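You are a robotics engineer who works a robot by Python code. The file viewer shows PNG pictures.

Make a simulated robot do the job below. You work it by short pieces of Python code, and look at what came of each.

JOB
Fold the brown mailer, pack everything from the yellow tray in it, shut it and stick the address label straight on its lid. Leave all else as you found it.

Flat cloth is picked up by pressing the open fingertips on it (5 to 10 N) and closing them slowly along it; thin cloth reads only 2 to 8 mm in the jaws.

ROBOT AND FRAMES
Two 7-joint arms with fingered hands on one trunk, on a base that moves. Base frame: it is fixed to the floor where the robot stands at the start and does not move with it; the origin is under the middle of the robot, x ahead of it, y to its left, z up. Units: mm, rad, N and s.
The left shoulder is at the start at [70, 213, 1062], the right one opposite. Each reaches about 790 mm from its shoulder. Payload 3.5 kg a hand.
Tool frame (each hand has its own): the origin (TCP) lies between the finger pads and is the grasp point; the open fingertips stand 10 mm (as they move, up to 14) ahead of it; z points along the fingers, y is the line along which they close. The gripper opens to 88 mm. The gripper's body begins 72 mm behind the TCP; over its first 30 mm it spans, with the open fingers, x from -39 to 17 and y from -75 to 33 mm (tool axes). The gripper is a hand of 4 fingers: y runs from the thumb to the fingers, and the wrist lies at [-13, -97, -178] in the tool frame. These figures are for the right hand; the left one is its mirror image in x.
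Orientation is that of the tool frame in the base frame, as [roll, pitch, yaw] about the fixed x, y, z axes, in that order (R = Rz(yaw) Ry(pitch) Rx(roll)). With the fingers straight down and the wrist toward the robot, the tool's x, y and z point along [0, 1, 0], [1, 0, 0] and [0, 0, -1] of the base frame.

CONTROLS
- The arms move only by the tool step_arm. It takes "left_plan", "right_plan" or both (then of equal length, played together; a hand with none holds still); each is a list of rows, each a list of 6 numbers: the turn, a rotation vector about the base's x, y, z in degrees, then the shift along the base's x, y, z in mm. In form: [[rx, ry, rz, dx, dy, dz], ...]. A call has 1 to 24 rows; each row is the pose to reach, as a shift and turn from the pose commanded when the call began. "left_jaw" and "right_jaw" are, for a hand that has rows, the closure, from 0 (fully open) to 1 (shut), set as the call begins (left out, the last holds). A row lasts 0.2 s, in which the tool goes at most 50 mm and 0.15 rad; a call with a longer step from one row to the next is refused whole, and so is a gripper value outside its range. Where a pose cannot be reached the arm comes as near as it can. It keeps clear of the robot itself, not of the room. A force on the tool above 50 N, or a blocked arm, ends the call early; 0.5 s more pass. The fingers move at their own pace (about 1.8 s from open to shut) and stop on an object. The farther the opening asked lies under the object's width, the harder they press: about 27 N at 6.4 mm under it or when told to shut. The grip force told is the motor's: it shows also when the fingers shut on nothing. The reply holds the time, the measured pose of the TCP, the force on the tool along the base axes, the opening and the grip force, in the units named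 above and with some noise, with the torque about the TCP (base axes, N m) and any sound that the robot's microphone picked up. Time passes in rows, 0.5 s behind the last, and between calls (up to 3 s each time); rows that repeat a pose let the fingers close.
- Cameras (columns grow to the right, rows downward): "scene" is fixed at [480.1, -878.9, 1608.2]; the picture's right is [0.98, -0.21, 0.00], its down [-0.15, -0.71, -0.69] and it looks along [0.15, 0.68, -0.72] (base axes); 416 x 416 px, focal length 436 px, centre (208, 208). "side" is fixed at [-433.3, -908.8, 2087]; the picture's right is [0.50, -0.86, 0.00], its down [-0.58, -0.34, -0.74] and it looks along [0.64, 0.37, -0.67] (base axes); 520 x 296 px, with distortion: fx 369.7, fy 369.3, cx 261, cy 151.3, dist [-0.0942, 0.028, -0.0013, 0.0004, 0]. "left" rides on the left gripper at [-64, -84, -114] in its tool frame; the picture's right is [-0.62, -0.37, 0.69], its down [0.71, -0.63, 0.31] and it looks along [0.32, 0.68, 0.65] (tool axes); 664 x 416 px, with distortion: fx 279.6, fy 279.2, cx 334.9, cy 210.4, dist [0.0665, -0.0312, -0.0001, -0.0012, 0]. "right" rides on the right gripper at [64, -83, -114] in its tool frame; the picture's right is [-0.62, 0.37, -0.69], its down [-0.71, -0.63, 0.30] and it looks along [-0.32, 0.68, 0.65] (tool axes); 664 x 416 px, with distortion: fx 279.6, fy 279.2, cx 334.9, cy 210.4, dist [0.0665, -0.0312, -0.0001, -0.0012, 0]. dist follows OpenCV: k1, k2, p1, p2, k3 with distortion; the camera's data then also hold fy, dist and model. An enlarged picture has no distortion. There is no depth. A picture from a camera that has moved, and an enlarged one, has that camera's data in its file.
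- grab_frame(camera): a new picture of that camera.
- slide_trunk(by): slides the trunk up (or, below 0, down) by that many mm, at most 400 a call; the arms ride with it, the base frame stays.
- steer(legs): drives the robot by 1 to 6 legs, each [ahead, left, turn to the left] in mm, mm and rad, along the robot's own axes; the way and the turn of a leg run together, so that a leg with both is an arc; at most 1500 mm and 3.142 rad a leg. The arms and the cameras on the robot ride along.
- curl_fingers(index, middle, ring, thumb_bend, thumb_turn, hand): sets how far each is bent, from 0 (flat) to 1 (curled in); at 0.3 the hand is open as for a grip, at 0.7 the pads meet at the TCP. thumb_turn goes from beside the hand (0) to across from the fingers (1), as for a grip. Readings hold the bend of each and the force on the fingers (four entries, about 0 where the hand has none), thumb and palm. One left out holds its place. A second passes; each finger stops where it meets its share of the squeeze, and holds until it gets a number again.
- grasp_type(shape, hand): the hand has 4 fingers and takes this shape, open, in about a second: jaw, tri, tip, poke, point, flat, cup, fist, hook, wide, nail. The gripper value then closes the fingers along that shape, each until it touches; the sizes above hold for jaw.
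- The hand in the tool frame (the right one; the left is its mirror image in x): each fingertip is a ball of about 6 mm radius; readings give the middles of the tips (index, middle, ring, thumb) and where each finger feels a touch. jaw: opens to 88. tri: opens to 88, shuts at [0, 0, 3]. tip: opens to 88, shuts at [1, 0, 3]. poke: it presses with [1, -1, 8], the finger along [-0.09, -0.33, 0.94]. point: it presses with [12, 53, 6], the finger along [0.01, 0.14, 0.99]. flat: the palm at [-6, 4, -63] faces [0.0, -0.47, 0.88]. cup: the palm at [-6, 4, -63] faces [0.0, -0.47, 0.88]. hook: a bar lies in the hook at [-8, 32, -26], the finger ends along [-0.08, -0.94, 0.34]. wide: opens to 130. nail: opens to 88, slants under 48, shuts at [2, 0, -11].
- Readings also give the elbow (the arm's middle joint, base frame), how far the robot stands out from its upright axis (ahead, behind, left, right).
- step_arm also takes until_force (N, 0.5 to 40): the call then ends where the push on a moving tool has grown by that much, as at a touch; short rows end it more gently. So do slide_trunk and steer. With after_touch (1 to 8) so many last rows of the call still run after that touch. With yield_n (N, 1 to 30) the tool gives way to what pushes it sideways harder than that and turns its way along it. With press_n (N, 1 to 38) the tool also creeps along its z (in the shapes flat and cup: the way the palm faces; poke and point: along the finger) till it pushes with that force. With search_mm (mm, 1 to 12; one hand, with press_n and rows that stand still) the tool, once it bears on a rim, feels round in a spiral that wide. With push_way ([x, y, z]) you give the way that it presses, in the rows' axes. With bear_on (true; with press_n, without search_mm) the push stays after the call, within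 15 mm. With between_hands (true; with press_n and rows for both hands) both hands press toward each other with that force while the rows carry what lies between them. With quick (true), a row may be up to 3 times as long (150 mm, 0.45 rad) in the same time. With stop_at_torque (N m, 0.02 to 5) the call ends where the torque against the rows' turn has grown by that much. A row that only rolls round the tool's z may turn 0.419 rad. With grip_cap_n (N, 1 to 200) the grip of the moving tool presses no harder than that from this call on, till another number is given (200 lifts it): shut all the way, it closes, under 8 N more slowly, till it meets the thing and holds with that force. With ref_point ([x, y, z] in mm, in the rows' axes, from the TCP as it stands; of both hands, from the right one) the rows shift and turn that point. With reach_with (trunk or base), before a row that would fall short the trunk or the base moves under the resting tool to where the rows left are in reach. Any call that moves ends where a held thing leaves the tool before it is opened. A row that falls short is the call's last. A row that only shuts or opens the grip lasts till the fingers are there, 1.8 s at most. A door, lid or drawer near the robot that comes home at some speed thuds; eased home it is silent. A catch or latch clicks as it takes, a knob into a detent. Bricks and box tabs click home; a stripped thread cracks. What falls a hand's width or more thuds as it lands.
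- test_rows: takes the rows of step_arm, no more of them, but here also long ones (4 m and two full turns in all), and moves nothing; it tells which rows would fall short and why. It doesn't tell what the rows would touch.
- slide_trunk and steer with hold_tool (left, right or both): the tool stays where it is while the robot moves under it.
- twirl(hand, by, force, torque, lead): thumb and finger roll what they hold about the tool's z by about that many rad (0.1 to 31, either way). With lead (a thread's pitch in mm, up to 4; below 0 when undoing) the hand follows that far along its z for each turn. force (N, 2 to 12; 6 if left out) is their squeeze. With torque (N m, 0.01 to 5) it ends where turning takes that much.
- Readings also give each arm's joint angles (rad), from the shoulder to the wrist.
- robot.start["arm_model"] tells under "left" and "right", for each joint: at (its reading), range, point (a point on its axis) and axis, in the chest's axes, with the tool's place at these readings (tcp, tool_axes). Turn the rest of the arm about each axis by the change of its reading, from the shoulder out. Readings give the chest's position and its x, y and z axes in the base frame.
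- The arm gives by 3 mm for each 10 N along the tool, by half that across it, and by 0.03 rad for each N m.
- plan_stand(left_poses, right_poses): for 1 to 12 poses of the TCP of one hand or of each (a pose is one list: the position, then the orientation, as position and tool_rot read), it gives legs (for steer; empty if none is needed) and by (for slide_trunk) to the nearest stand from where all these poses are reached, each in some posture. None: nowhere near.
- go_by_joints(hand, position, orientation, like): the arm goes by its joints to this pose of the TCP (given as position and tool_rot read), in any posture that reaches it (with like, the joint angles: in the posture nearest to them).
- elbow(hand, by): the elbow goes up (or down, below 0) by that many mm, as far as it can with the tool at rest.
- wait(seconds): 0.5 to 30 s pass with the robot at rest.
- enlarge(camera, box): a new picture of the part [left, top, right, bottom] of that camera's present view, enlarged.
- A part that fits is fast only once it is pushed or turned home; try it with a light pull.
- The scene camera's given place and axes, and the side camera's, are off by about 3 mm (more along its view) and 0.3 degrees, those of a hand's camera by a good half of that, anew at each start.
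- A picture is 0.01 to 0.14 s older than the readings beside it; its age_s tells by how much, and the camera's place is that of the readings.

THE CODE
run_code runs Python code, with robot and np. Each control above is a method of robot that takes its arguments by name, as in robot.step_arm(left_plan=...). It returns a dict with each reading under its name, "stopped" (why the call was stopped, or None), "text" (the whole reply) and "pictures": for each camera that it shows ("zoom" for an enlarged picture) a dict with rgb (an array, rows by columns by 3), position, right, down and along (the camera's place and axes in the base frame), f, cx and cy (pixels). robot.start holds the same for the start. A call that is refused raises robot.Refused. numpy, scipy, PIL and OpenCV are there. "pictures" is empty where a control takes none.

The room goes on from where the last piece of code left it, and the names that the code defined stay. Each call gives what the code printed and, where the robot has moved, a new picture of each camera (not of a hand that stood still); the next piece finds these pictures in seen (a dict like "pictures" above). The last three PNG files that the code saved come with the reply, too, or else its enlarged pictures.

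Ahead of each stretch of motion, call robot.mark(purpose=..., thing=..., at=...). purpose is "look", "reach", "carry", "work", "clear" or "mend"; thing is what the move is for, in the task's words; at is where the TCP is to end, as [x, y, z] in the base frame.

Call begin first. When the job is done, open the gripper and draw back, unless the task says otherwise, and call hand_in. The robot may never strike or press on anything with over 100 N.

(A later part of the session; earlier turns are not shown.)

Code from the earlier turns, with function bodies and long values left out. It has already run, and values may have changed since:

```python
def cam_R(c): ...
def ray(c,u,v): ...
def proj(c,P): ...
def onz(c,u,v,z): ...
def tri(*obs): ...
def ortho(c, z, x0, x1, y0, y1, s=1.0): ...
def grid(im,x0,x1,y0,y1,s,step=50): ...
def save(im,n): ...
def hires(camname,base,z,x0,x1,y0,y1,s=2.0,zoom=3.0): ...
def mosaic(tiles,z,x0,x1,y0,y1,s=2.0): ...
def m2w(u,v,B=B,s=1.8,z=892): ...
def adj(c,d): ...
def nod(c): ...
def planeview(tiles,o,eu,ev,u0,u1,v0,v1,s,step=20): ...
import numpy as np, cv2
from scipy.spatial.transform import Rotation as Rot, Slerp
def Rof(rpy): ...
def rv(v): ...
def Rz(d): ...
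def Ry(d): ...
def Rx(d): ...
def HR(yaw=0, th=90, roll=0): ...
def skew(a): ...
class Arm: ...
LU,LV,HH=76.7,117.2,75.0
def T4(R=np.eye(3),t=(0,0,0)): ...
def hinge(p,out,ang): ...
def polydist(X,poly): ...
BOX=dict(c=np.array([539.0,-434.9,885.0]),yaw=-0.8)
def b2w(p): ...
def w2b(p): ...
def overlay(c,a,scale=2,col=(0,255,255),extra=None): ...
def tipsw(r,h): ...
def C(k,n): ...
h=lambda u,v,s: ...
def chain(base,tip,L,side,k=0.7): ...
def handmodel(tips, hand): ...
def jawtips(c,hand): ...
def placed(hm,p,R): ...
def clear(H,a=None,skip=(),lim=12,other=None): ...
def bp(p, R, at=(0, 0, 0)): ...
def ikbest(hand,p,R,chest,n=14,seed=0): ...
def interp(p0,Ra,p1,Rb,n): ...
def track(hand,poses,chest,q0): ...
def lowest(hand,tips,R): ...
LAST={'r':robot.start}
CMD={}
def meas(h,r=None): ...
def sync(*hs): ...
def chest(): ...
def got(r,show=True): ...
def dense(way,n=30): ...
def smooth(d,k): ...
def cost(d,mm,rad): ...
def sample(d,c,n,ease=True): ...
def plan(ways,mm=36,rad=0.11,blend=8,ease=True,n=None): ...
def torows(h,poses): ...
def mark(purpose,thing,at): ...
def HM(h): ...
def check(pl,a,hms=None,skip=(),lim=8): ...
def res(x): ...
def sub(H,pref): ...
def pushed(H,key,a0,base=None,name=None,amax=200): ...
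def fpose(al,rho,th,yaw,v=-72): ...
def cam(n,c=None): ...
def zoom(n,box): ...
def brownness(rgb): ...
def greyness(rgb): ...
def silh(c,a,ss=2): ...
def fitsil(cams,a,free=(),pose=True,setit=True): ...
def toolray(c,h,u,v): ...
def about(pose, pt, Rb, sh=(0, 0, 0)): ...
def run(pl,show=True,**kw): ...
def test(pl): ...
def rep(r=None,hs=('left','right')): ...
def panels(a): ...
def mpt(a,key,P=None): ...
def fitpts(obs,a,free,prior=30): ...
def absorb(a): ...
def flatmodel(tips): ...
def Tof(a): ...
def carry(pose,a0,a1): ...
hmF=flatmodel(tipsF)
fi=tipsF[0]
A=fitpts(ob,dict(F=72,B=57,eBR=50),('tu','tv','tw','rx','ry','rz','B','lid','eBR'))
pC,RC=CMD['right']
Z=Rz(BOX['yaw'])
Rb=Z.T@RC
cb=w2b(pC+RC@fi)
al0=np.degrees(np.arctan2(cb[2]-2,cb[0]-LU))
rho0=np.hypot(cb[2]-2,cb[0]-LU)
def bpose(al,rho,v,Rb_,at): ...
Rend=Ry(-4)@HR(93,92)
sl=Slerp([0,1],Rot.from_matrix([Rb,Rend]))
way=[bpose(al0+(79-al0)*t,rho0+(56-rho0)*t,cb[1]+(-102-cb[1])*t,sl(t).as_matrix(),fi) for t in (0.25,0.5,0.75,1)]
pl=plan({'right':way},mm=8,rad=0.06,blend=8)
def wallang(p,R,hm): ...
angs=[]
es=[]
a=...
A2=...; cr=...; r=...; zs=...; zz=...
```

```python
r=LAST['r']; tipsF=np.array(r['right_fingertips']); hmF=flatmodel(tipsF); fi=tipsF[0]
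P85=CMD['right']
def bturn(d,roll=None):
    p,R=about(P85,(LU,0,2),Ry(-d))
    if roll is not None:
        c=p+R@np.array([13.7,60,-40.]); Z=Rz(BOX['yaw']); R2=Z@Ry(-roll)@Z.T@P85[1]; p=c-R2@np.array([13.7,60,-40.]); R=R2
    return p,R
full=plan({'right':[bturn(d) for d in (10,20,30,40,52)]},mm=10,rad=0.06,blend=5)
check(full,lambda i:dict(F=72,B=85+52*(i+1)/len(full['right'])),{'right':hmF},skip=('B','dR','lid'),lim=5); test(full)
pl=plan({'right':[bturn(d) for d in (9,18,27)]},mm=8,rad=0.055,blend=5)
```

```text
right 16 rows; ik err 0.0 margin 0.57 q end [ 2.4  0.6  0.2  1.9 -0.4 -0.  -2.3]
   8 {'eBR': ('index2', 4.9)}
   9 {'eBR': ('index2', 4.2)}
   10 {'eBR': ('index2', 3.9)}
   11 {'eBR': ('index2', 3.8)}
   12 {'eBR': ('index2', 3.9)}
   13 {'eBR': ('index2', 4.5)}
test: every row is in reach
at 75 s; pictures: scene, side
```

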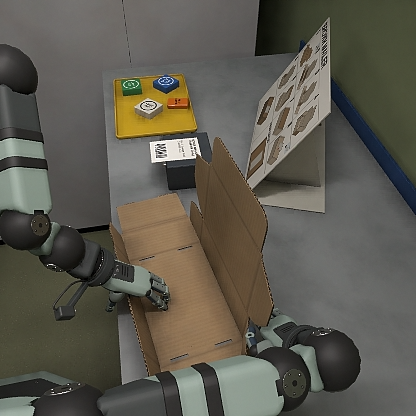

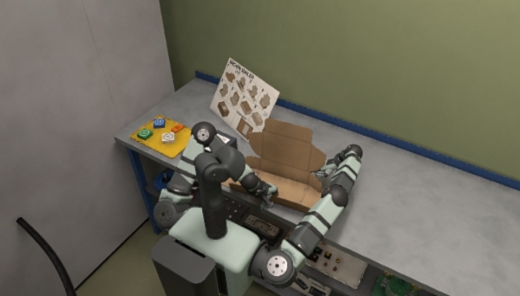

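```python
mark('work','brown mailer: crease the back wall past upright',pl['right'][-1][0])
r=run(pl,until_force=12)
print(r.get('left_touch'),r.get('right_touch'),w2b(tipsw(r,'left')),w2b(tipsw(r,'right')),r['right_fingertips'],sep='\n')
zs=zoom('scene',[80,120,380,416]); cr=cam('right'); cl=cam('left')
A2=dict(F=72,B=112,eBR=8,tw=2)
save(overlay(zs,A2,2.2),'v1.png'); save(overlay(cr,A2,1.6),'v3.png'); save(overlay(cl,A2,1.6),'v2.png')
```

```text
t 77.1 stopped: stopped in row 9 (right hand): the force on the tool changed by as much as was asked; the commanded pose now lies on the row's line, as far along as the tool got | []
  left box [-85.8   2.3  13.7] rpy [-179.7   -3.4   82.1] F [-4.5  3.1 30.2] w 87.3 ff [0.0, 29.8, 0.1, 0.0, 0.1, 0.0] q [2.4, 0.07, 1.07, 2.21, 1.04, 0.14, 0.34]
  right box [  89.9 -188.3   51.6] rpy [-176.7   29.  -171.8] F [ 7.1 -4.2 -3.6] w 40.8 ff [8.5, 0.1, 0.0, 0.1, 0.1, 0.1] q [2.27, 0.46, 0.44, 1.43, -0.09, -0.63, -1.94]
[None, [5.0, 49.0, 9.7], None, None]
[[15.2, 68.0, -38.9], None, None, None]
[[ -38.3  -15.6   11.1]
 [ -38.5   -0.7    9.8]
 [ -31.1   11.2   15. ]
 [-135.3   15.1   12.1]]
[[  68.  -102.4   64.4]
 [  90.8  -98.3   65.9]
 [ 105.  -104.2   79.1]
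 [  45.2 -150.2   82.5]]
[[11.8, 84.8, -26.1], [-8.9, 89.1, -16.6], [-27.7, 82.7, -20.9], [23.6, 35.9, -50.5]]
at 77 s; pictures: scene, right, left, side, v1.png, v3.png, v2.png
```

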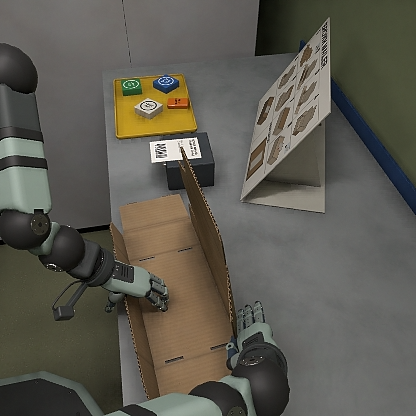

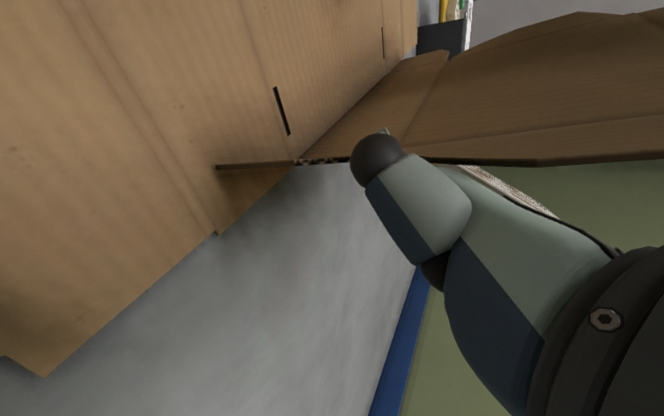

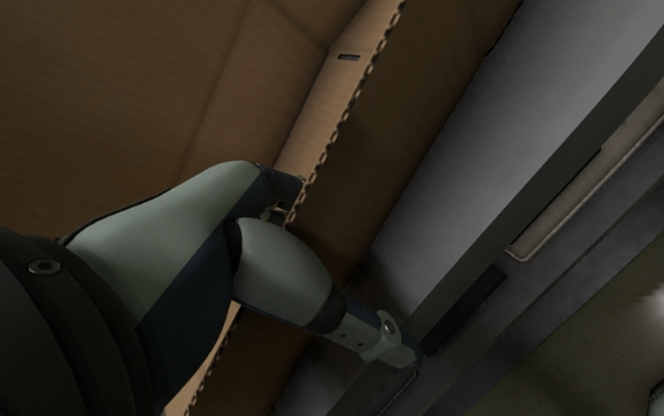

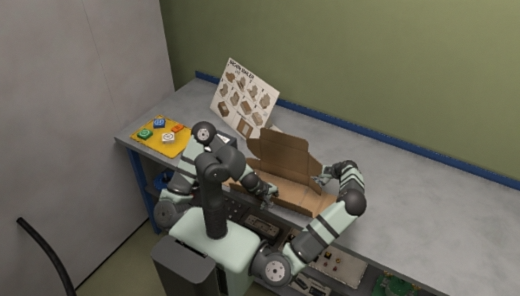

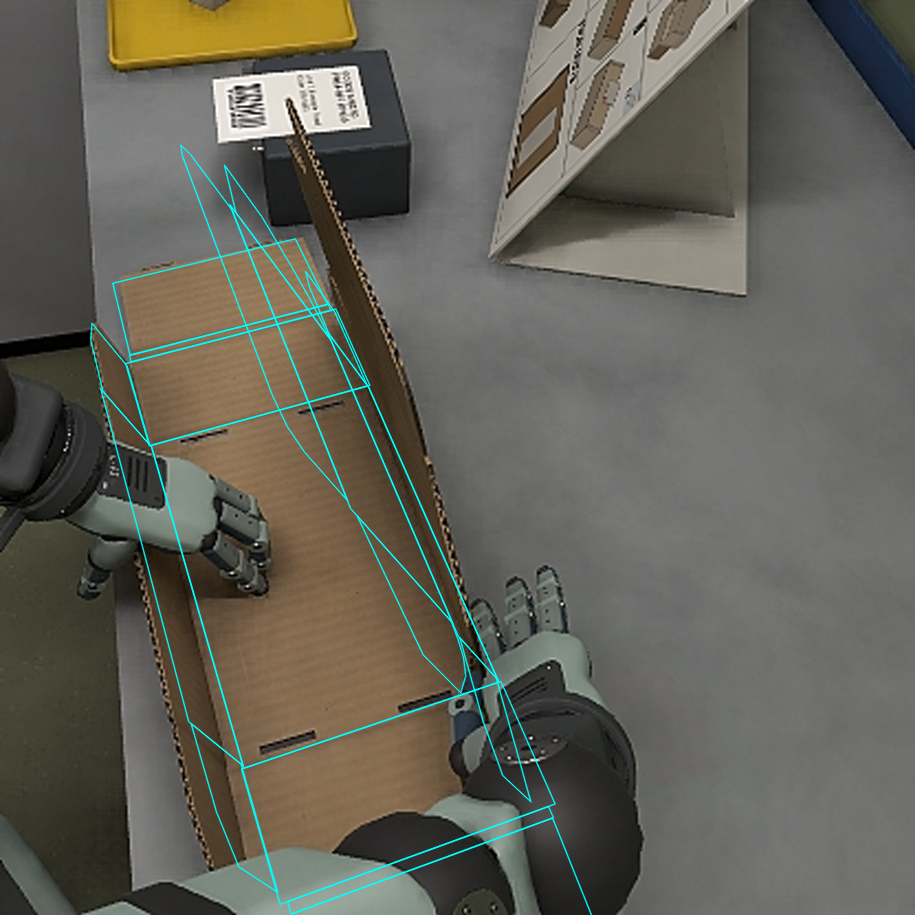

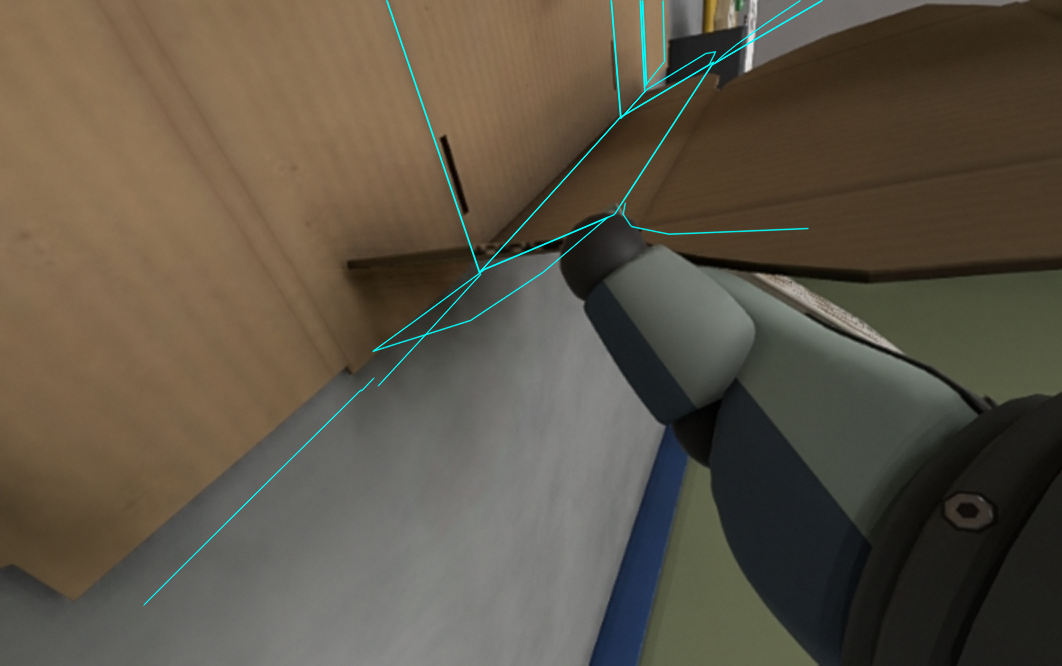

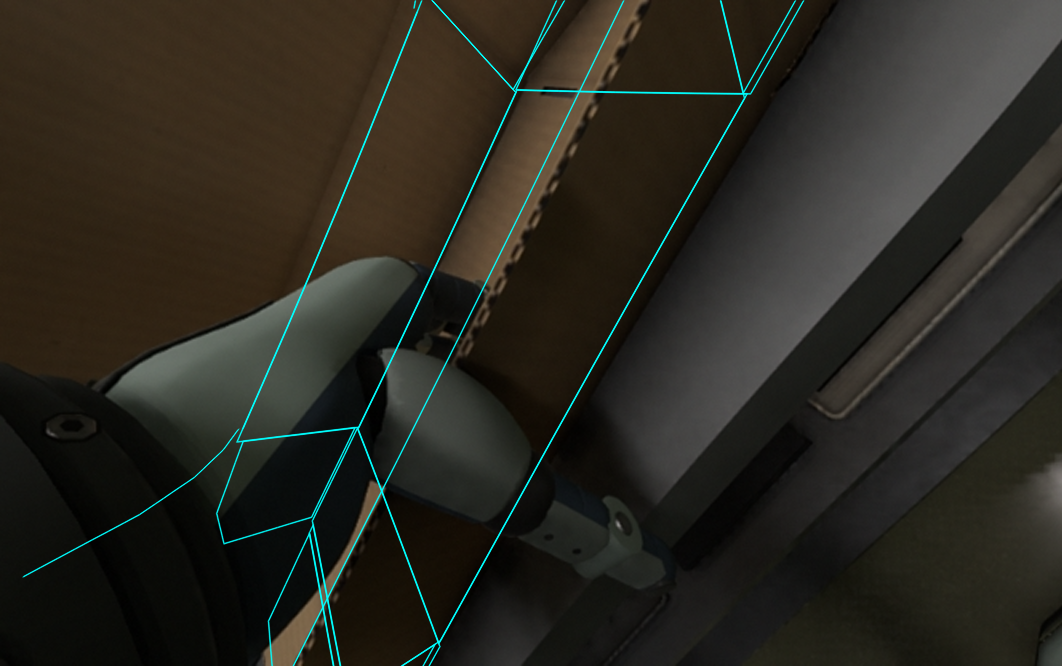

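```python
zs=zoom('scene',[80,120,380,416]); cr=cam('right'); cl=cam('left'); zd=zoom('side',[210,100,370,230])
zr=zoom('right',[170,60,400,260])
save(cv2.resize(zs['rgb'],None,fx=2.2,fy=2.2,interpolation=cv2.INTER_CUBIC),'v1.png'); save(cv2.resize(zr['rgb'],None,fx=1.6,fy=1.6,interpolation=cv2.INTER_CUBIC),'v2.png'); save(cv2.resize(zd['rgb'],None,fx=2,fy=2,interpolation=cv2.INTER_CUBIC),'v3.png')
```

```text
at 77 s; pictures: v1.png, v2.png, v3.png
```

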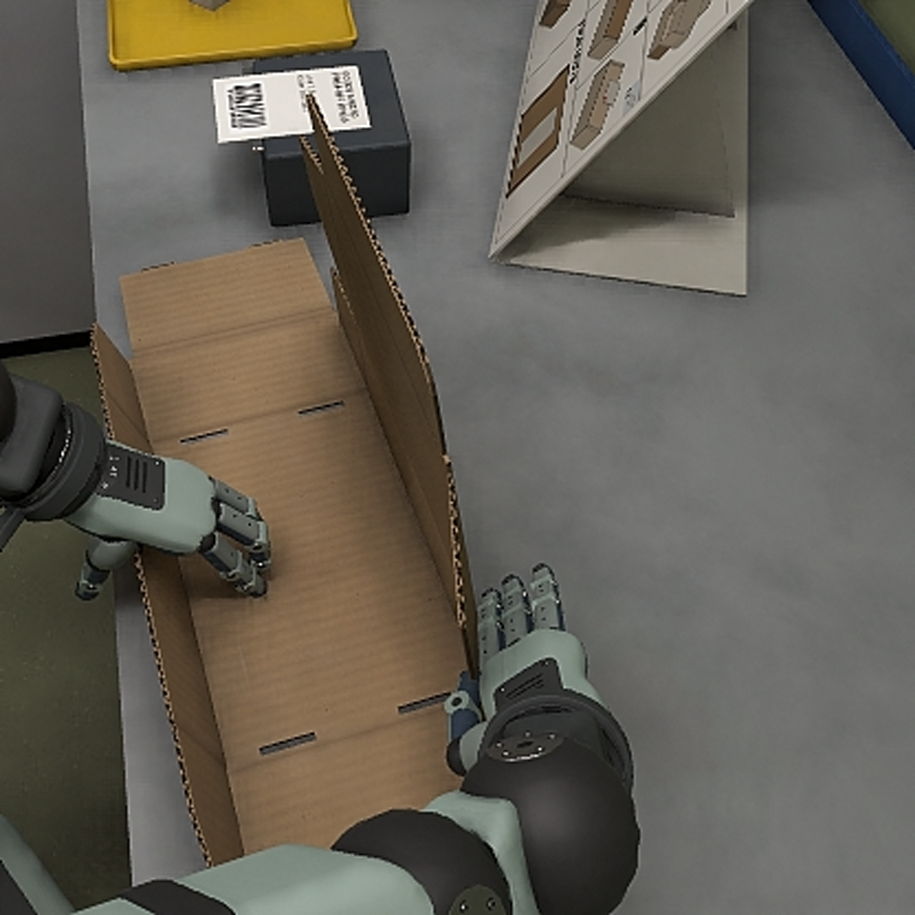

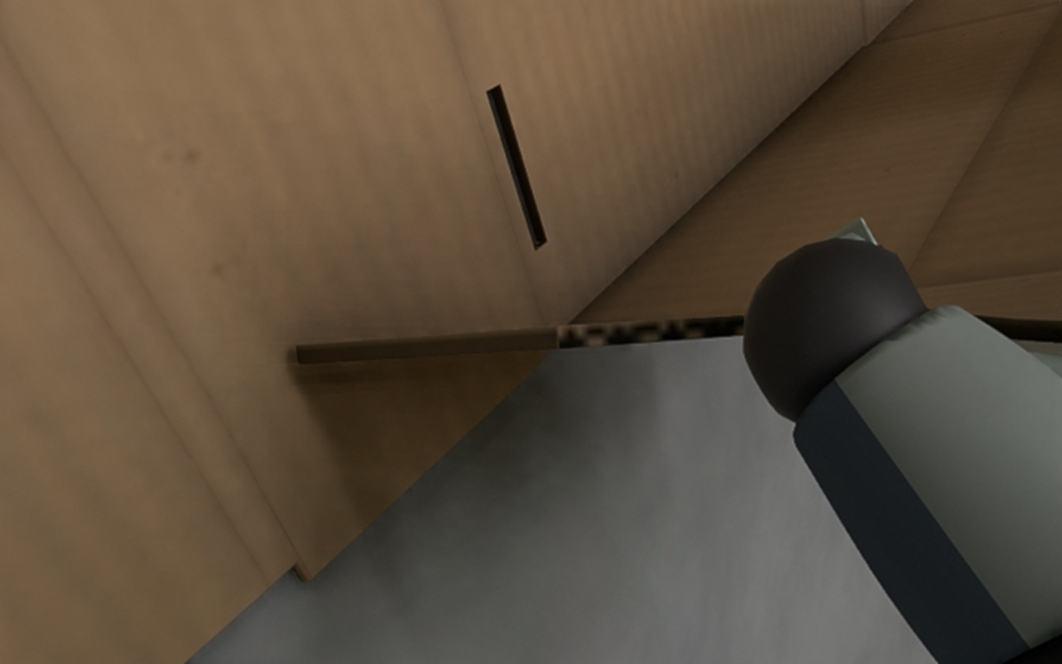

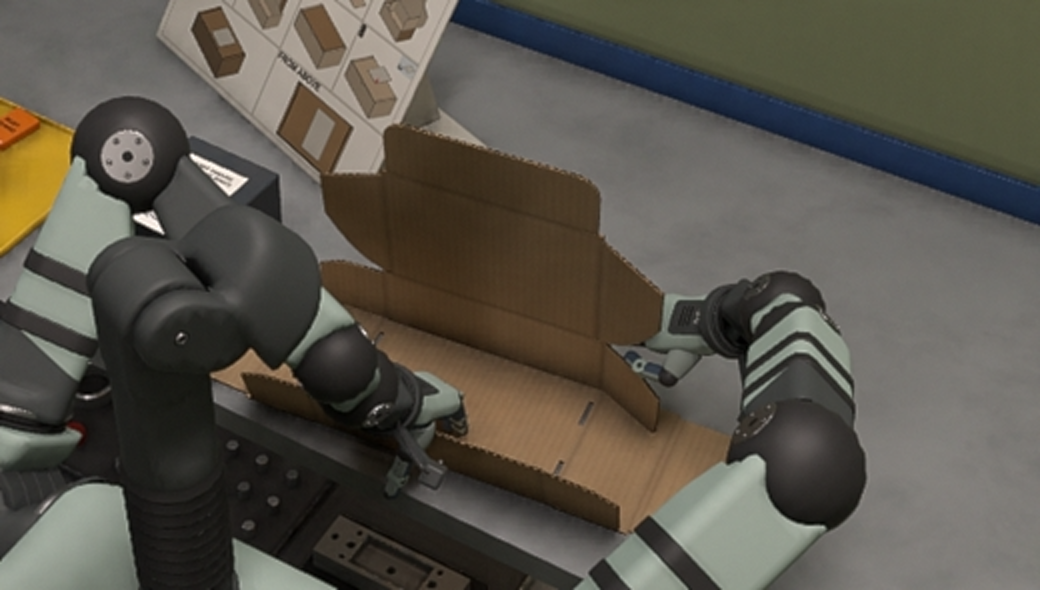

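```python
ob=[(zs,2.2,(425,702),'RB'),(zs,2.2,(287,743),'RF'),(zs,2.2,(321,407),'LB'),(zs,2.2,(204,436),'LF'),(zs,2.2,(120,277),('IL',3)),(zs,2.2,(304,238),('IL',2)),(zs,2.2,(303,138),('dL',5)),
(zs,2.2,(447,457),('lid',3)),(zs,2.2,(461,622),('dR',5)),
(zd,2,(586,412),'RB'),(zd,2,(663,295),('dR',5)),(zd,2,(322,173),('dL',5)),(zd,2,(654,431),('eBR',1)),(zd,2,(660,399),('eBR',2)),
(zr,1.6,(516,167),'RB'),(zr,1.6,(306,579),('SR',2)),(zr,1.6,(298,355),('eBR',1)),(zr,1.6,(557,337),('eBR',2)),(zr,1.6,(868,45),('base',2))]
A=fitpts(ob,dict(F=72,B=98,eBR=25),('tu','tv','tw','rx','ry','rz','B','lid','eBR','SR','dR'))
P=panels(A); print(P['base'],P['eBR'],sep='\n')
r=got(robot.wait(seconds=0.5)); print(r.get('right_touch'),w2b(tipsw(r,'right')),r['right_fingertips'])
```

```text
{'tu': -4.7, 'tv': -1.8, 'tw': 3.0, 'rx': -0.2, 'ry': 0.1, 'rz': -2.2, 'B': 96.5, 'lid': 1.4, 'eBR': 25.5, 'SR': -4.4, 'dR': 16.9}
res mm [0.4, 0.7, 0.2, 0.8, 2.2, 2.1, 2.2, 3.7, 2.8, 0.3, 0.1, 1.2, 2.5, 0.3, 3.4, 3.1, 0.4, 2.3, 1.3]
[[ -85.8 -116.     2.3]
 [  67.4 -121.9    2.1]
 [  76.4  112.4    1.3]
 [ -76.8  118.3    1.5]]
[[  67.2 -120.3    5.1]
 [  33.8 -184.4    1.8]
 [  27.7 -184.    55.5]
 [  38.1 -161.5   68.5]
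 [  59.5 -119.8   73.6]]
t 78.0 stopped: None | []
  left box [-89.4   4.   10.8] rpy [-179.2   -3.2   81.9] F [-6.6  3.3 27.3] w 87.0 ff [0.0, 27.1, 0.1, 0.0, 0.1, 0.0] q [2.39, 0.07, 1.07, 2.2, 1.03, 0.14, 0.34]
  right box [  91.3 -183.9   56.3] rpy [-177.2   29.  -171.9] F [9.  1.3 5.5] w 39.6 ff [9.0, 0.0, 0.1, 0.0, 0.1, 0.1] q [2.28, 0.46, 0.45, 1.43, -0.1, -0.64, -1.94]
[[15.0, 54.7, -44.7], None, None, None] [[  77.1 -109.3   60.9]
 [  91.7  -92.7   71.9]
 [ 106.1 -100.    84.5]
 [  44.3 -146.7   86.9]] [[9.2, 74.2, -14.0], [-9.1, 90.4, -17.2], [-27.7, 82.7, -20.9], [25.7, 35.4, -51.1]]
at 78 s; pictures: scene, right, side
```

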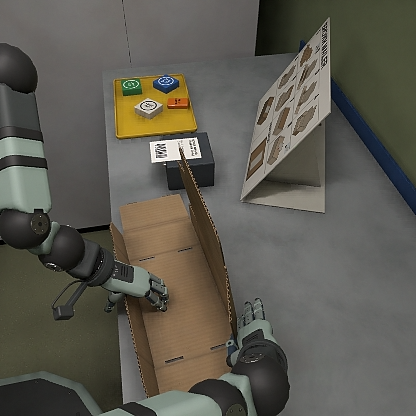

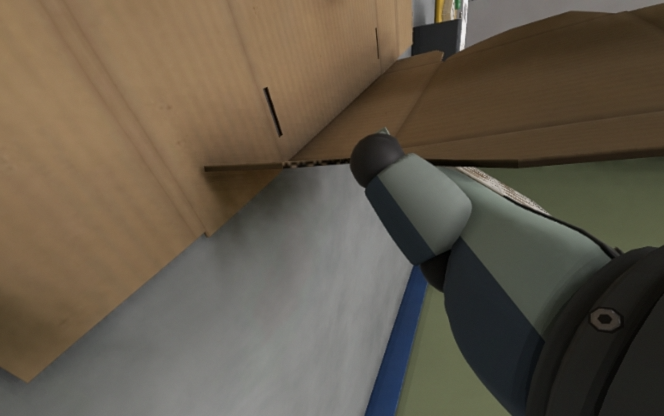

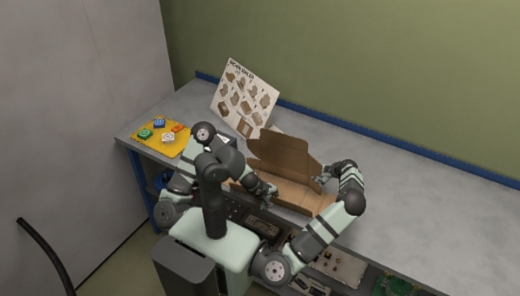

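```python
absorb(A); fi=np.array([10.,81.,-21.])
sync('right'); Z=Rz(BOX['yaw'])
print('idx',w2b(CMD['right'][0]+CMD['right'][1]@fi),r['right_bend'])
tgt=bpose(80,60,-99,Ry(-8)@HR(90,88),fi)
pl=plan({'right':[tgt]},mm=7,rad=0.08)
if test(pl):
    mark('mend','brown mailer: free the back corner flap',tgt[0])
    r=run(pl); print(r.get('right_touch'),w2b(tipsw(r,'right')))
    r=got(robot.curl_fingers(hand='right',thumb_bend=0.6,thumb_turn=0.0)); print(r.get('right_touch'),w2b(tipsw(r,'right')),r['right_fingertips'],r['right_bend'])
```

```text
BOX {'c': array([ 529.9, -432.3,  881. ]), 'yaw': np.float64(5.068723910351814)}
idx [ 81.6 -97.4  66.3] [0.08, 0.0, 0.0, 0.94, 0.0]
test: every row is in reach
t 79.5 stopped: None | []
  left box [-84.3   2.3  11.9] rpy [-179.5   -3.2   81.6] F [-8.   0.9 28.9] w 88.3 ff [0.0, 29.2, 0.0, 0.0, 0.0, 0.1] q [2.39, 0.07, 1.07, 2.21, 1.03, 0.15, 0.34]
  right box [  95.8 -180.5   34.9] rpy [ 178.     8.  -174.4] F [ 3.9  0.9 -0.4] w 40.1 ff [3.5, 0.0, 0.0, 0.0, 0.0, 0.0] q [2.05, 0.38, 0.56, 1.04, -0.06, -1.1, -1.72]
[[18.8, 87.1, -28.1], None, None, None] [[  76.   -95.8   63.4]
 [ 101.2  -93.2   54. ]
 [ 119.1  -98.4   62.3]
 [  62.7 -147.2   83.1]]
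t 80.8 stopped: None | []
  left box [-84.3   1.1  11.6] rpy [-179.2   -3.1   81.6] F [-6.4  1.4 25.9] w 87.1 ff [0.0, 26.3, 0.1, 0.0, 0.1, 0.0] q [2.39, 0.07, 1.07, 2.21, 1.03, 0.15, 0.34]
  right box [  96.7 -180.7   33.6] rpy [ 178.1    7.9 -174.4] F [ 2.8 -0.6 -0.5] w 92.8 ff [2.6, 0.1, 0.1, 0.0, 0.0, 0.0] q [2.05, 0.38, 0.56, 1.04, -0.06, -1.09, -1.72]
[[18.8, 73.6, -39.0], None, None, None] [[  76.9  -96.    62. ]
 [ 101.9  -91.2   54.9]
 [ 120.   -98.5   60.8]
 [  10.1 -178.8   76.9]] [[14.8, 85.9, -27.9], [-9.0, 90.1, -17.3], [-27.7, 82.7, -20.9], [79.8, 4.6, -54.7]] [0.0, 0.0, 0.0, 0.59, 0.05]
at 81 s; pictures: scene, right, side
```

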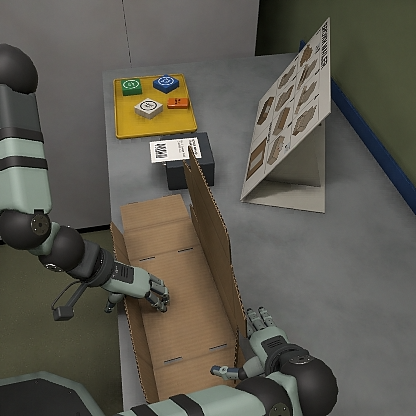

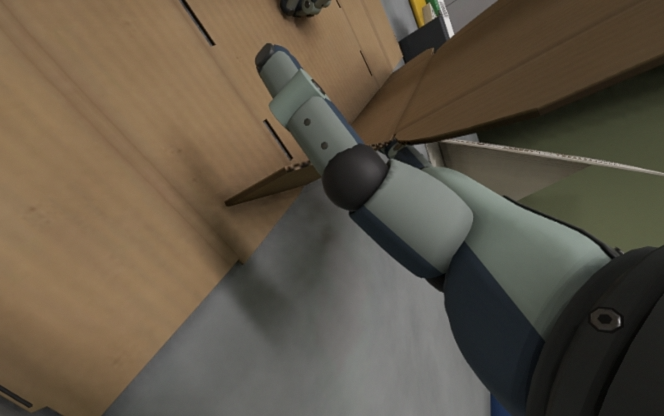

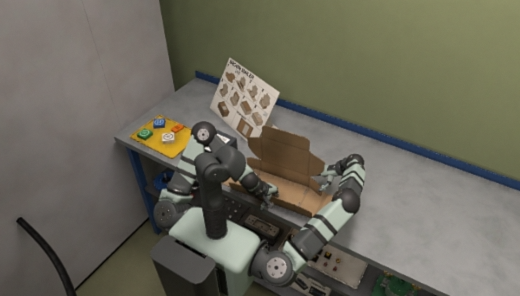

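```python
zs=zoom('scene',[110,220,310,416]); zr=zoom('right',[170,10,480,280]); zd=zoom('side',[250,140,370,215])
r=LAST['r']; ex=tipsw(r,'right')
A2=dict(F=72,B=92,eBR=25,tw=2.5,dR=10)
save(overlay(zs,A2,2.2,extra=ex),'v1.png'); save(overlay(zr,A2,1.6,extra=ex),'v2.png'); save(overlay(zd,A2,2,extra=ex),'v3.png')
```

```text
at 81 s; pictures: v1.png, v2.png, v3.png
```

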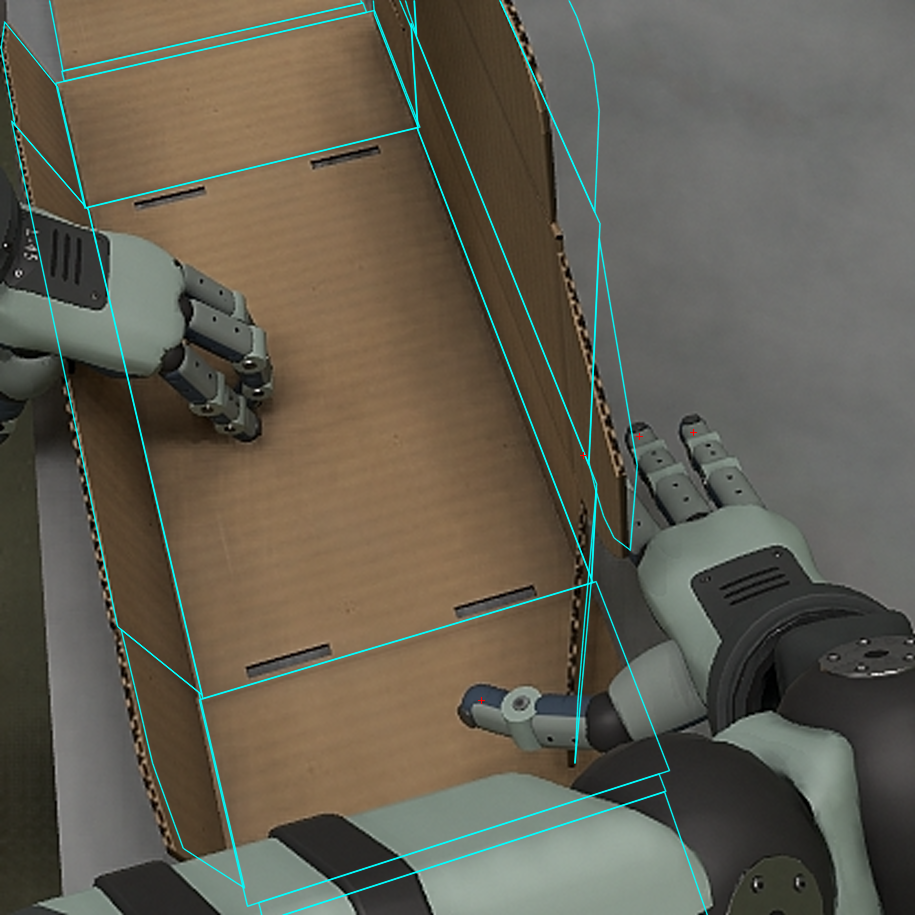

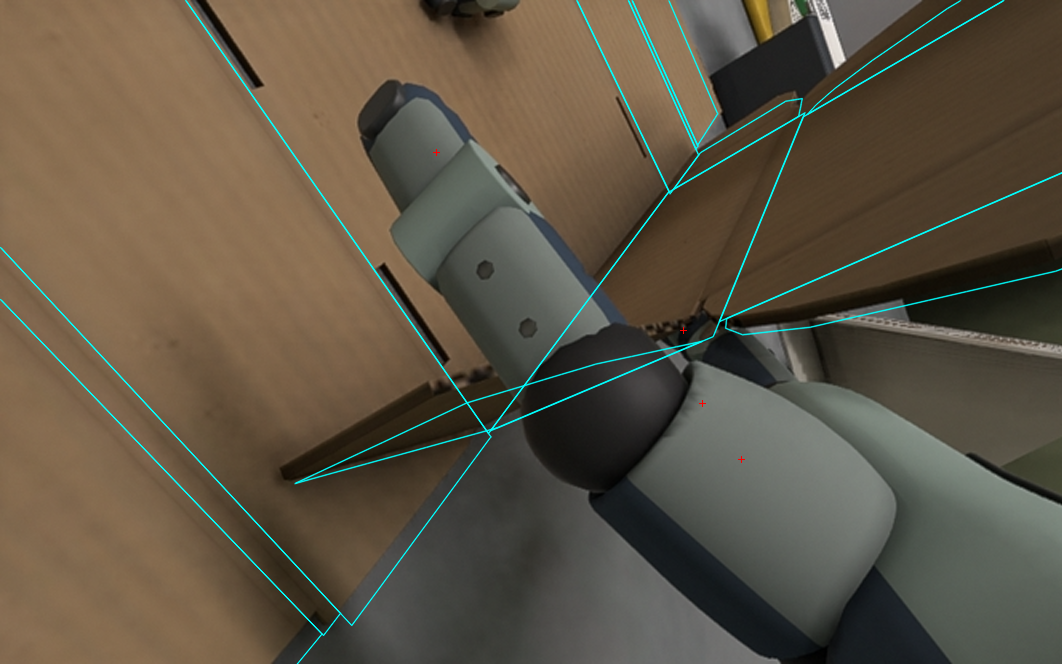

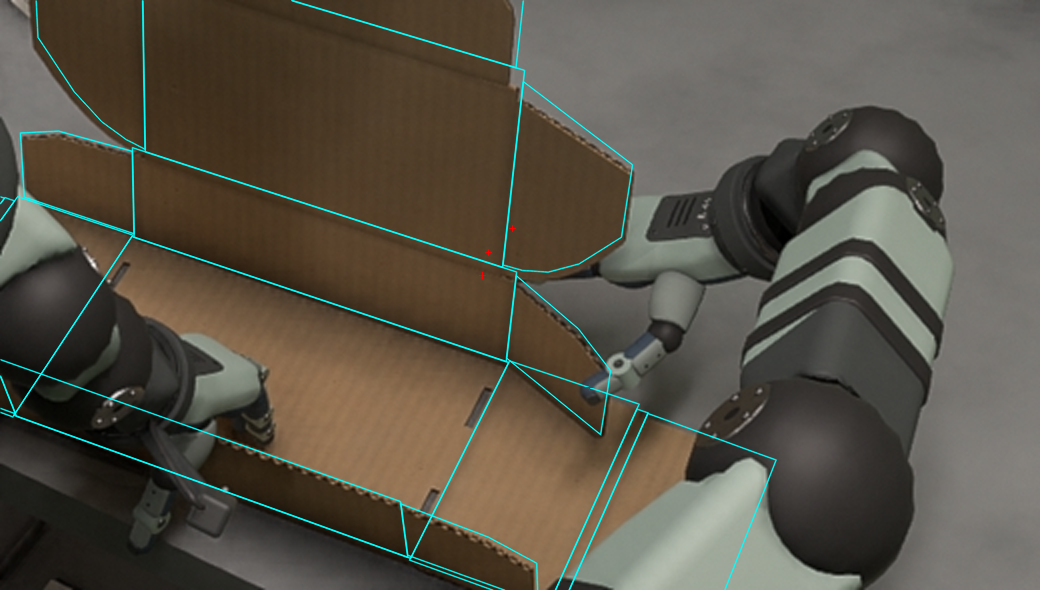

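```python
fi=np.array([14.8,85.9,-27.9]); sync('right')
tgt=bp((84,-104,55),Ry(-2)@HR(91,67),fi)
pl=plan({'right':[tgt]},mm=12,rad=0.08)
if test(pl):
    mark('mend','brown mailer: hold the back corner flap flat',tgt[0])
    r=run(pl); print(r.get('right_touch'),w2b(tipsw(r,'right')))
    zs=zoom('scene',[110,220,310,416]); zr=zoom('right',[170,10,480,280]); zd=zoom('side',[250,140,370,215]); ex=tipsw(r,'right')
    A2=dict(F=72,B=88,eBR=25,tw=2.5,dR=10,tu=-1.5)
    save(overlay(zs,A2,2.2,extra=ex),'v1.png'); save(overlay(zr,A2,1.6,extra=ex),'v2.png'); save(overlay(zd,A2,2,extra=ex),'v3.png')
```

```text
test: every row is in reach
t 82.3 stopped: None | []
  left box [-84.    1.5  11.2] rpy [-179.3   -3.1   81.6] F [-7.9  0.9 28.3] w 88.2 ff [0.0, 27.6, 0.0, 0.0, 0.0, 0.1] q [2.39, 0.07, 1.07, 2.21, 1.03, 0.15, 0.34]
  right box [ 101.2 -171.    -2.6] rpy [ 156.8    1.9 -173.7] F [ 2.7 -0.6  0.3] w 100.0 ff [1.7, 0.0, 0.0, 0.0, 0.0, 0.0] q [1.63, 0.41, 0.96, 0.61, -0.15, -1.42, -1.69]
[[9.4, 74.7, -33.2], None, None, None] [[  93.9 -104.1   53.3]
 [ 106.6  -95.    47. ]
 [ 125.7 -102.7   50.1]
 [  20.1 -190.1   46.7]]
at 82 s; pictures: scene, right, side, v1.png, v2.png, v3.png
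```

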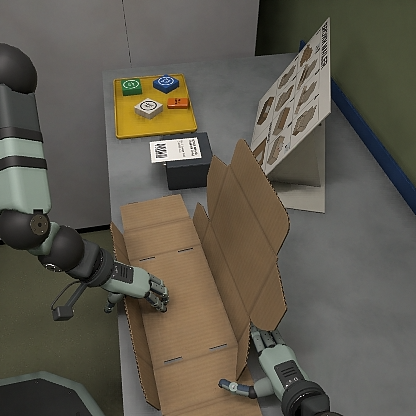

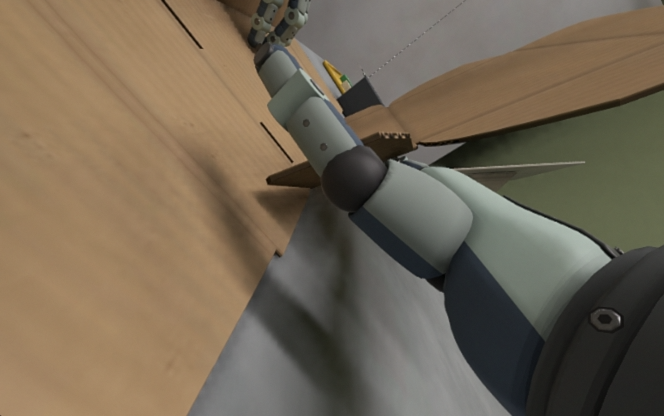

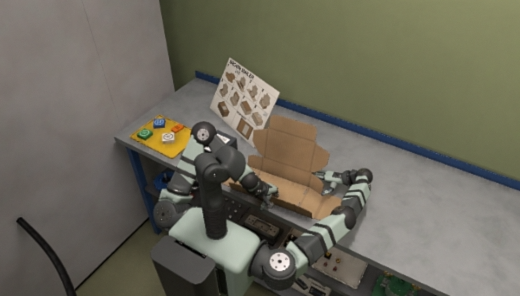

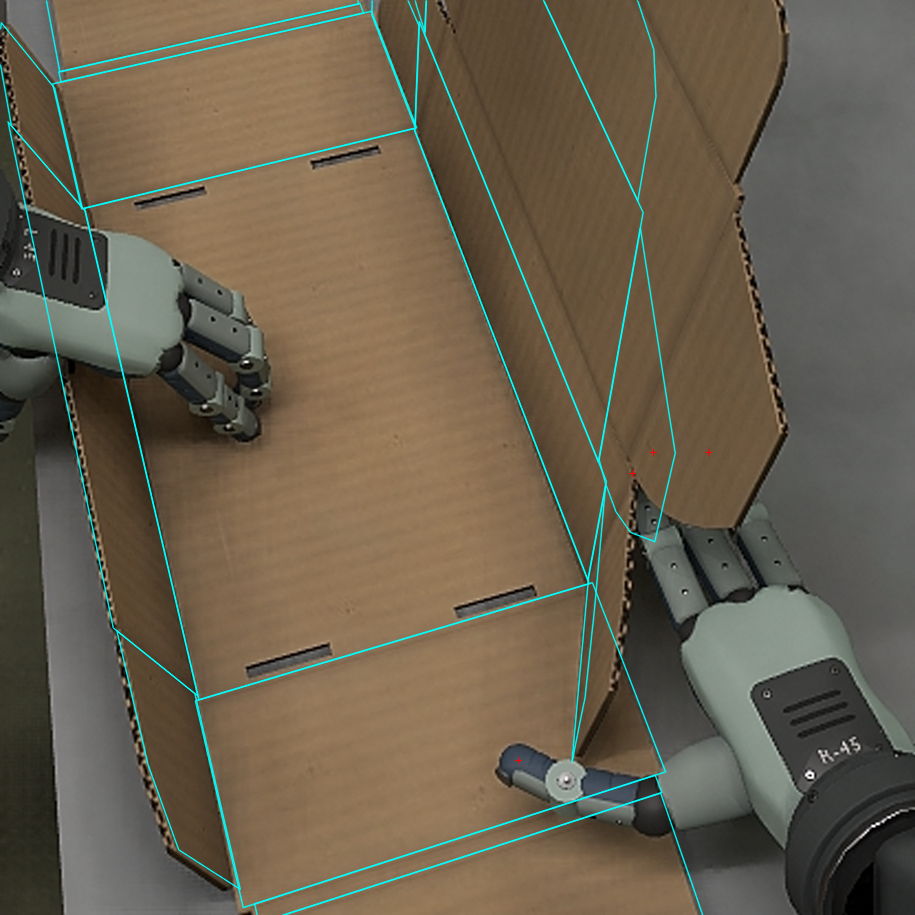

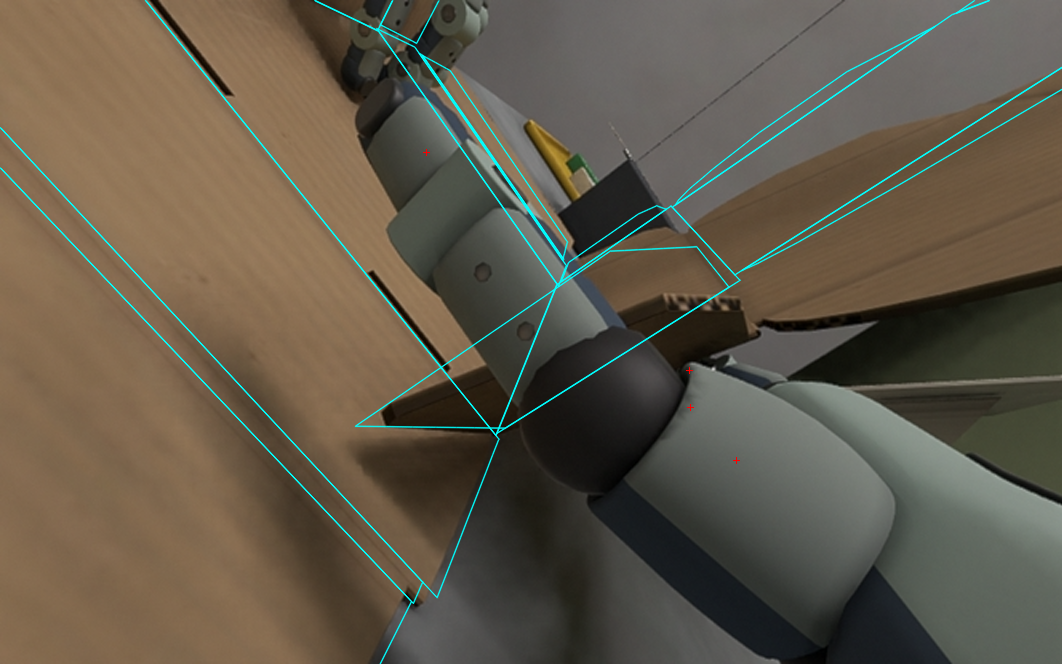

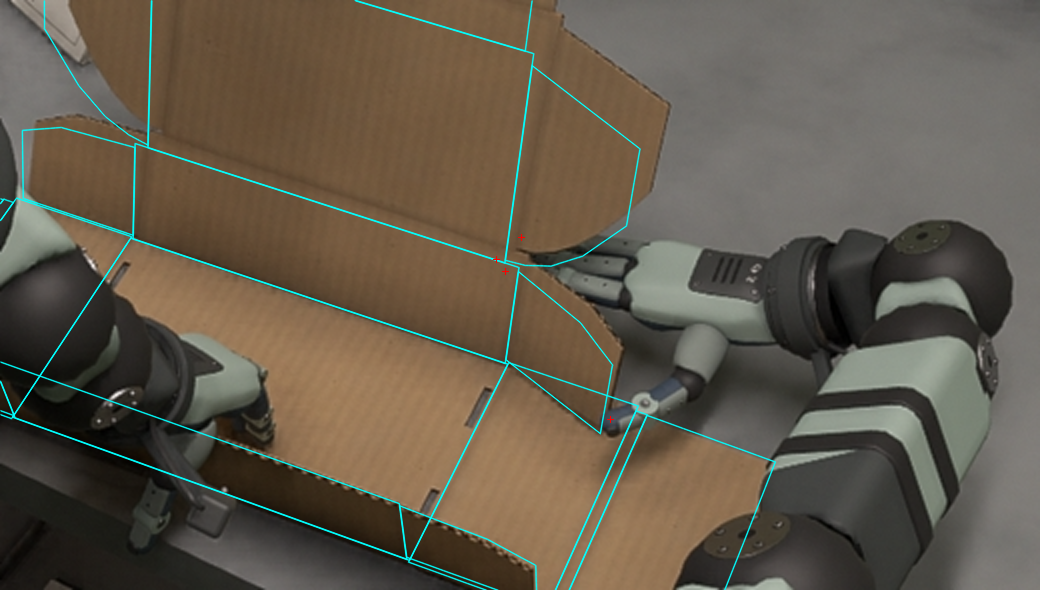

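```python
r=got(robot.curl_fingers(hand='right',thumb_bend=1.0,thumb_turn=0.0)); print(r.get('right_touch'),w2b(tipsw(r,'right')),r['right_fingertips'],r['right_bend'])
zs=zoom('scene',[180,290,310,416]); zr=zoom('right',[170,10,480,280]); zd=zoom('side',[250,140,370,215]); ex=tipsw(r,'right')
A2=dict(F=72,B=80,eBR=10,tw=2.5,dR=10,tu=-1.5)
save(overlay(zs,A2,2.2,extra=ex),'v1.png'); save(overlay(zr,A2,1.6,extra=ex),'v2.png')
```

```text
t 83.7 stopped: None | []
  left box [-84.3   1.7  10.8] rpy [-179.4   -3.2   81.7] F [-7.5  2.  29.2] w 88.2 ff [0.0, 28.1, 0.0, 0.0, 0.1, 0.1] q [2.39, 0.07, 1.07, 2.2, 1.03, 0.15, 0.34]
  right box [ 100.1 -170.6   -1.1] rpy [ 156.6    1.9 -173.3] F [ 0.3 -1.1  1.8] w 37.0 ff [11.3, 0.0, 0.0, 0.1, 11.8, 0.0] q [1.62, 0.41, 0.97, 0.6, -0.15, -1.43, -1.7]
[[12.5, 40.0, -54.1], None, None, [18.5, 35.6, -41.5]] [[  95.3 -107.4   43.4]
 [ 105.5  -94.6   49. ]
 [ 124.1 -102.2   51.8]
 [  75.3 -154.2   52.3]] [[1.5, 75.8, -15.8], [-9.3, 89.3, -15.7], [-27.7, 82.7, -20.9], [22.5, 37.2, -43.0]] [0.06, 0.0, 0.0, 1.0, 0.0]
at 84 s; pictures: scene, right, side, v1.png, v2.png
```

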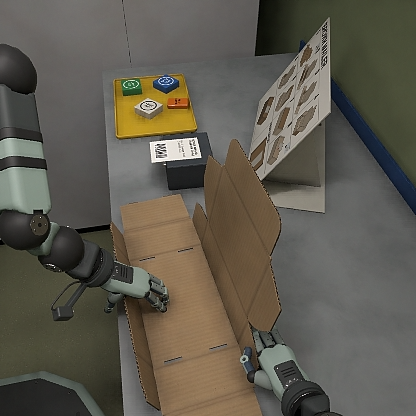

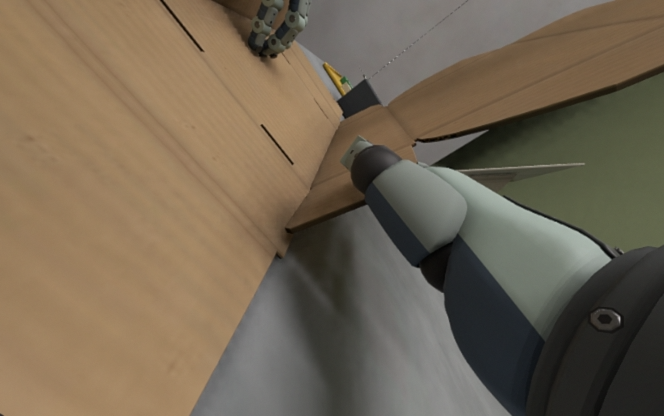

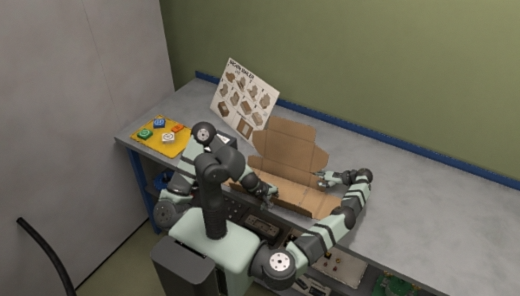

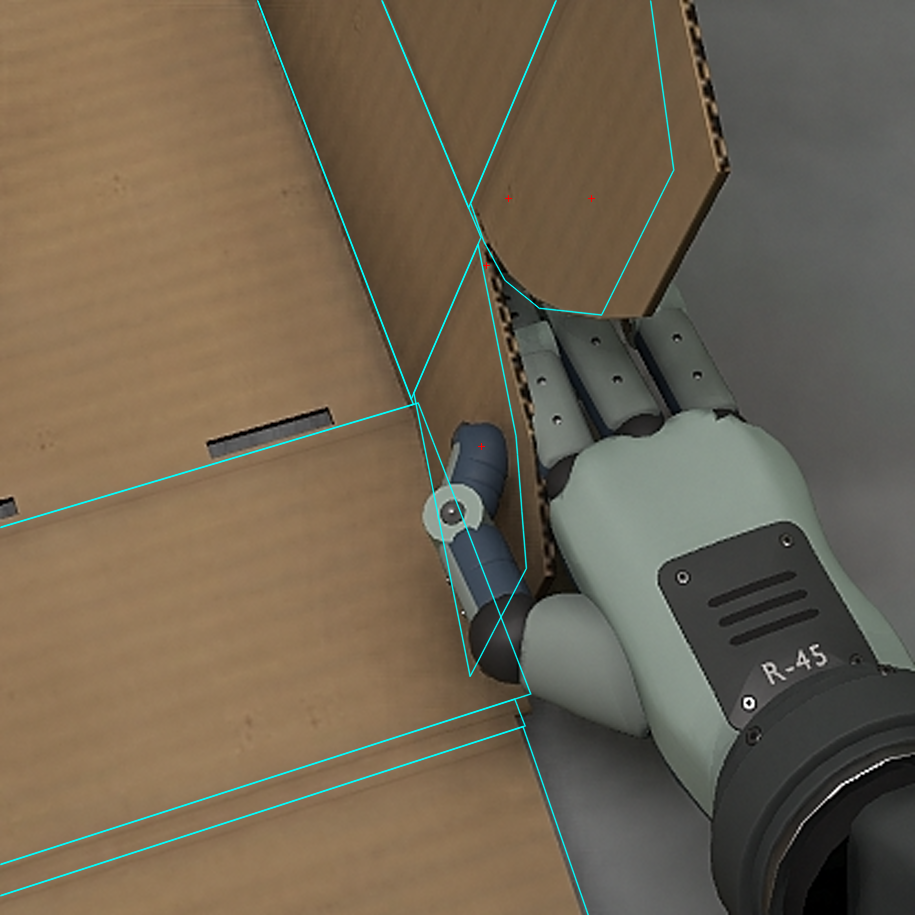

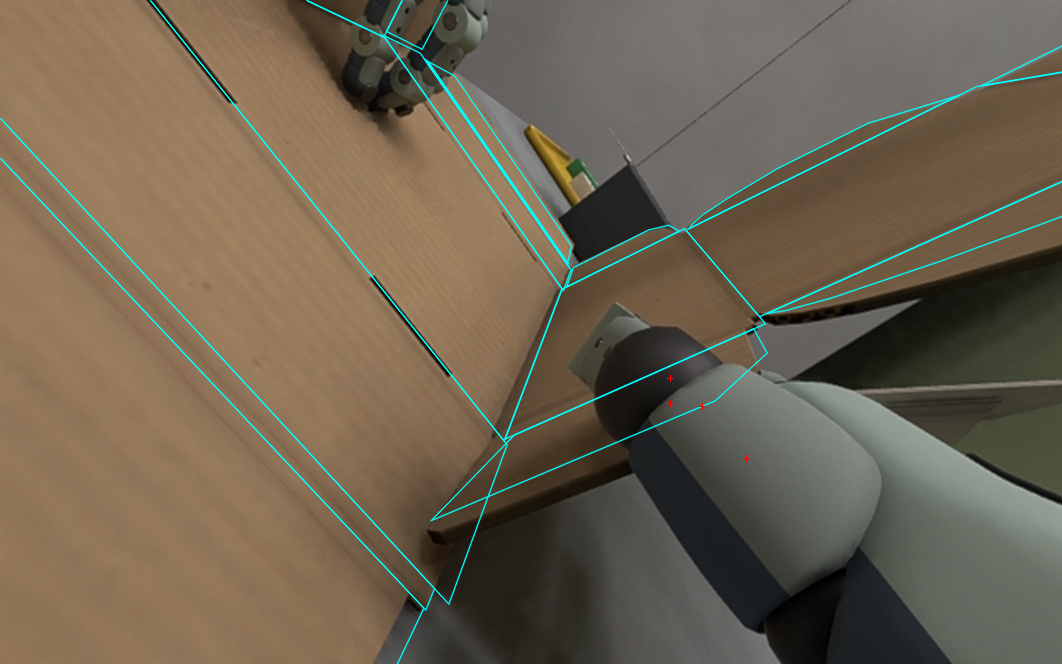

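```python
BOX['c']=b2w((-1.5,0,0)); sync('right'); r=LAST['r']
kp=np.array([16,38,-47.]); pC,RC=CMD['right']; Z=Rz(BOX['yaw']); Rb=Z.T@RC; kb=w2b(pC+RC@kp); print(kb)
al0=np.degrees(np.arctan2(kb[2]-2,kb[0]-LU)); rho0=np.hypot(kb[2]-2,kb[0]-LU); print(al0,rho0)
def kpose(t,alE=141):
    Rend=Ry(-28)@HR(95,75); sl=Slerp([0,1],Rot.from_matrix([Rb,Rend]))
    return bpose(al0+(alE-al0)*t,rho0,kb[1]+2*t,sl(t).as_matrix(),kp)
pl=plan({'right':[kpose(t) for t in (0.2,0.4,0.6,0.8,1)]},mm=7,rad=0.05,blend=5,ease=False)
hmF=flatmodel(np.array(r['right_fingertips'])); n=len(pl['right'])
check(pl,lambda i:dict(F=72,B=80+56*(i+1)/n),{'right':hmF},skip=('B','eBR'),lim=8); test(pl)
```

```text
[  83.2 -154.8   56.5]
83.24627193909153 54.91640423132019
right 10 rows; ik err 0.0 margin 0.65 q end [ 2.   0.6  0.5  1.3 -0.4 -0.8 -2. ]
   9 {'SR': ('thumb2', 6.1)}
test: every row is in reach
at 84 s; pictures: scene, side
```

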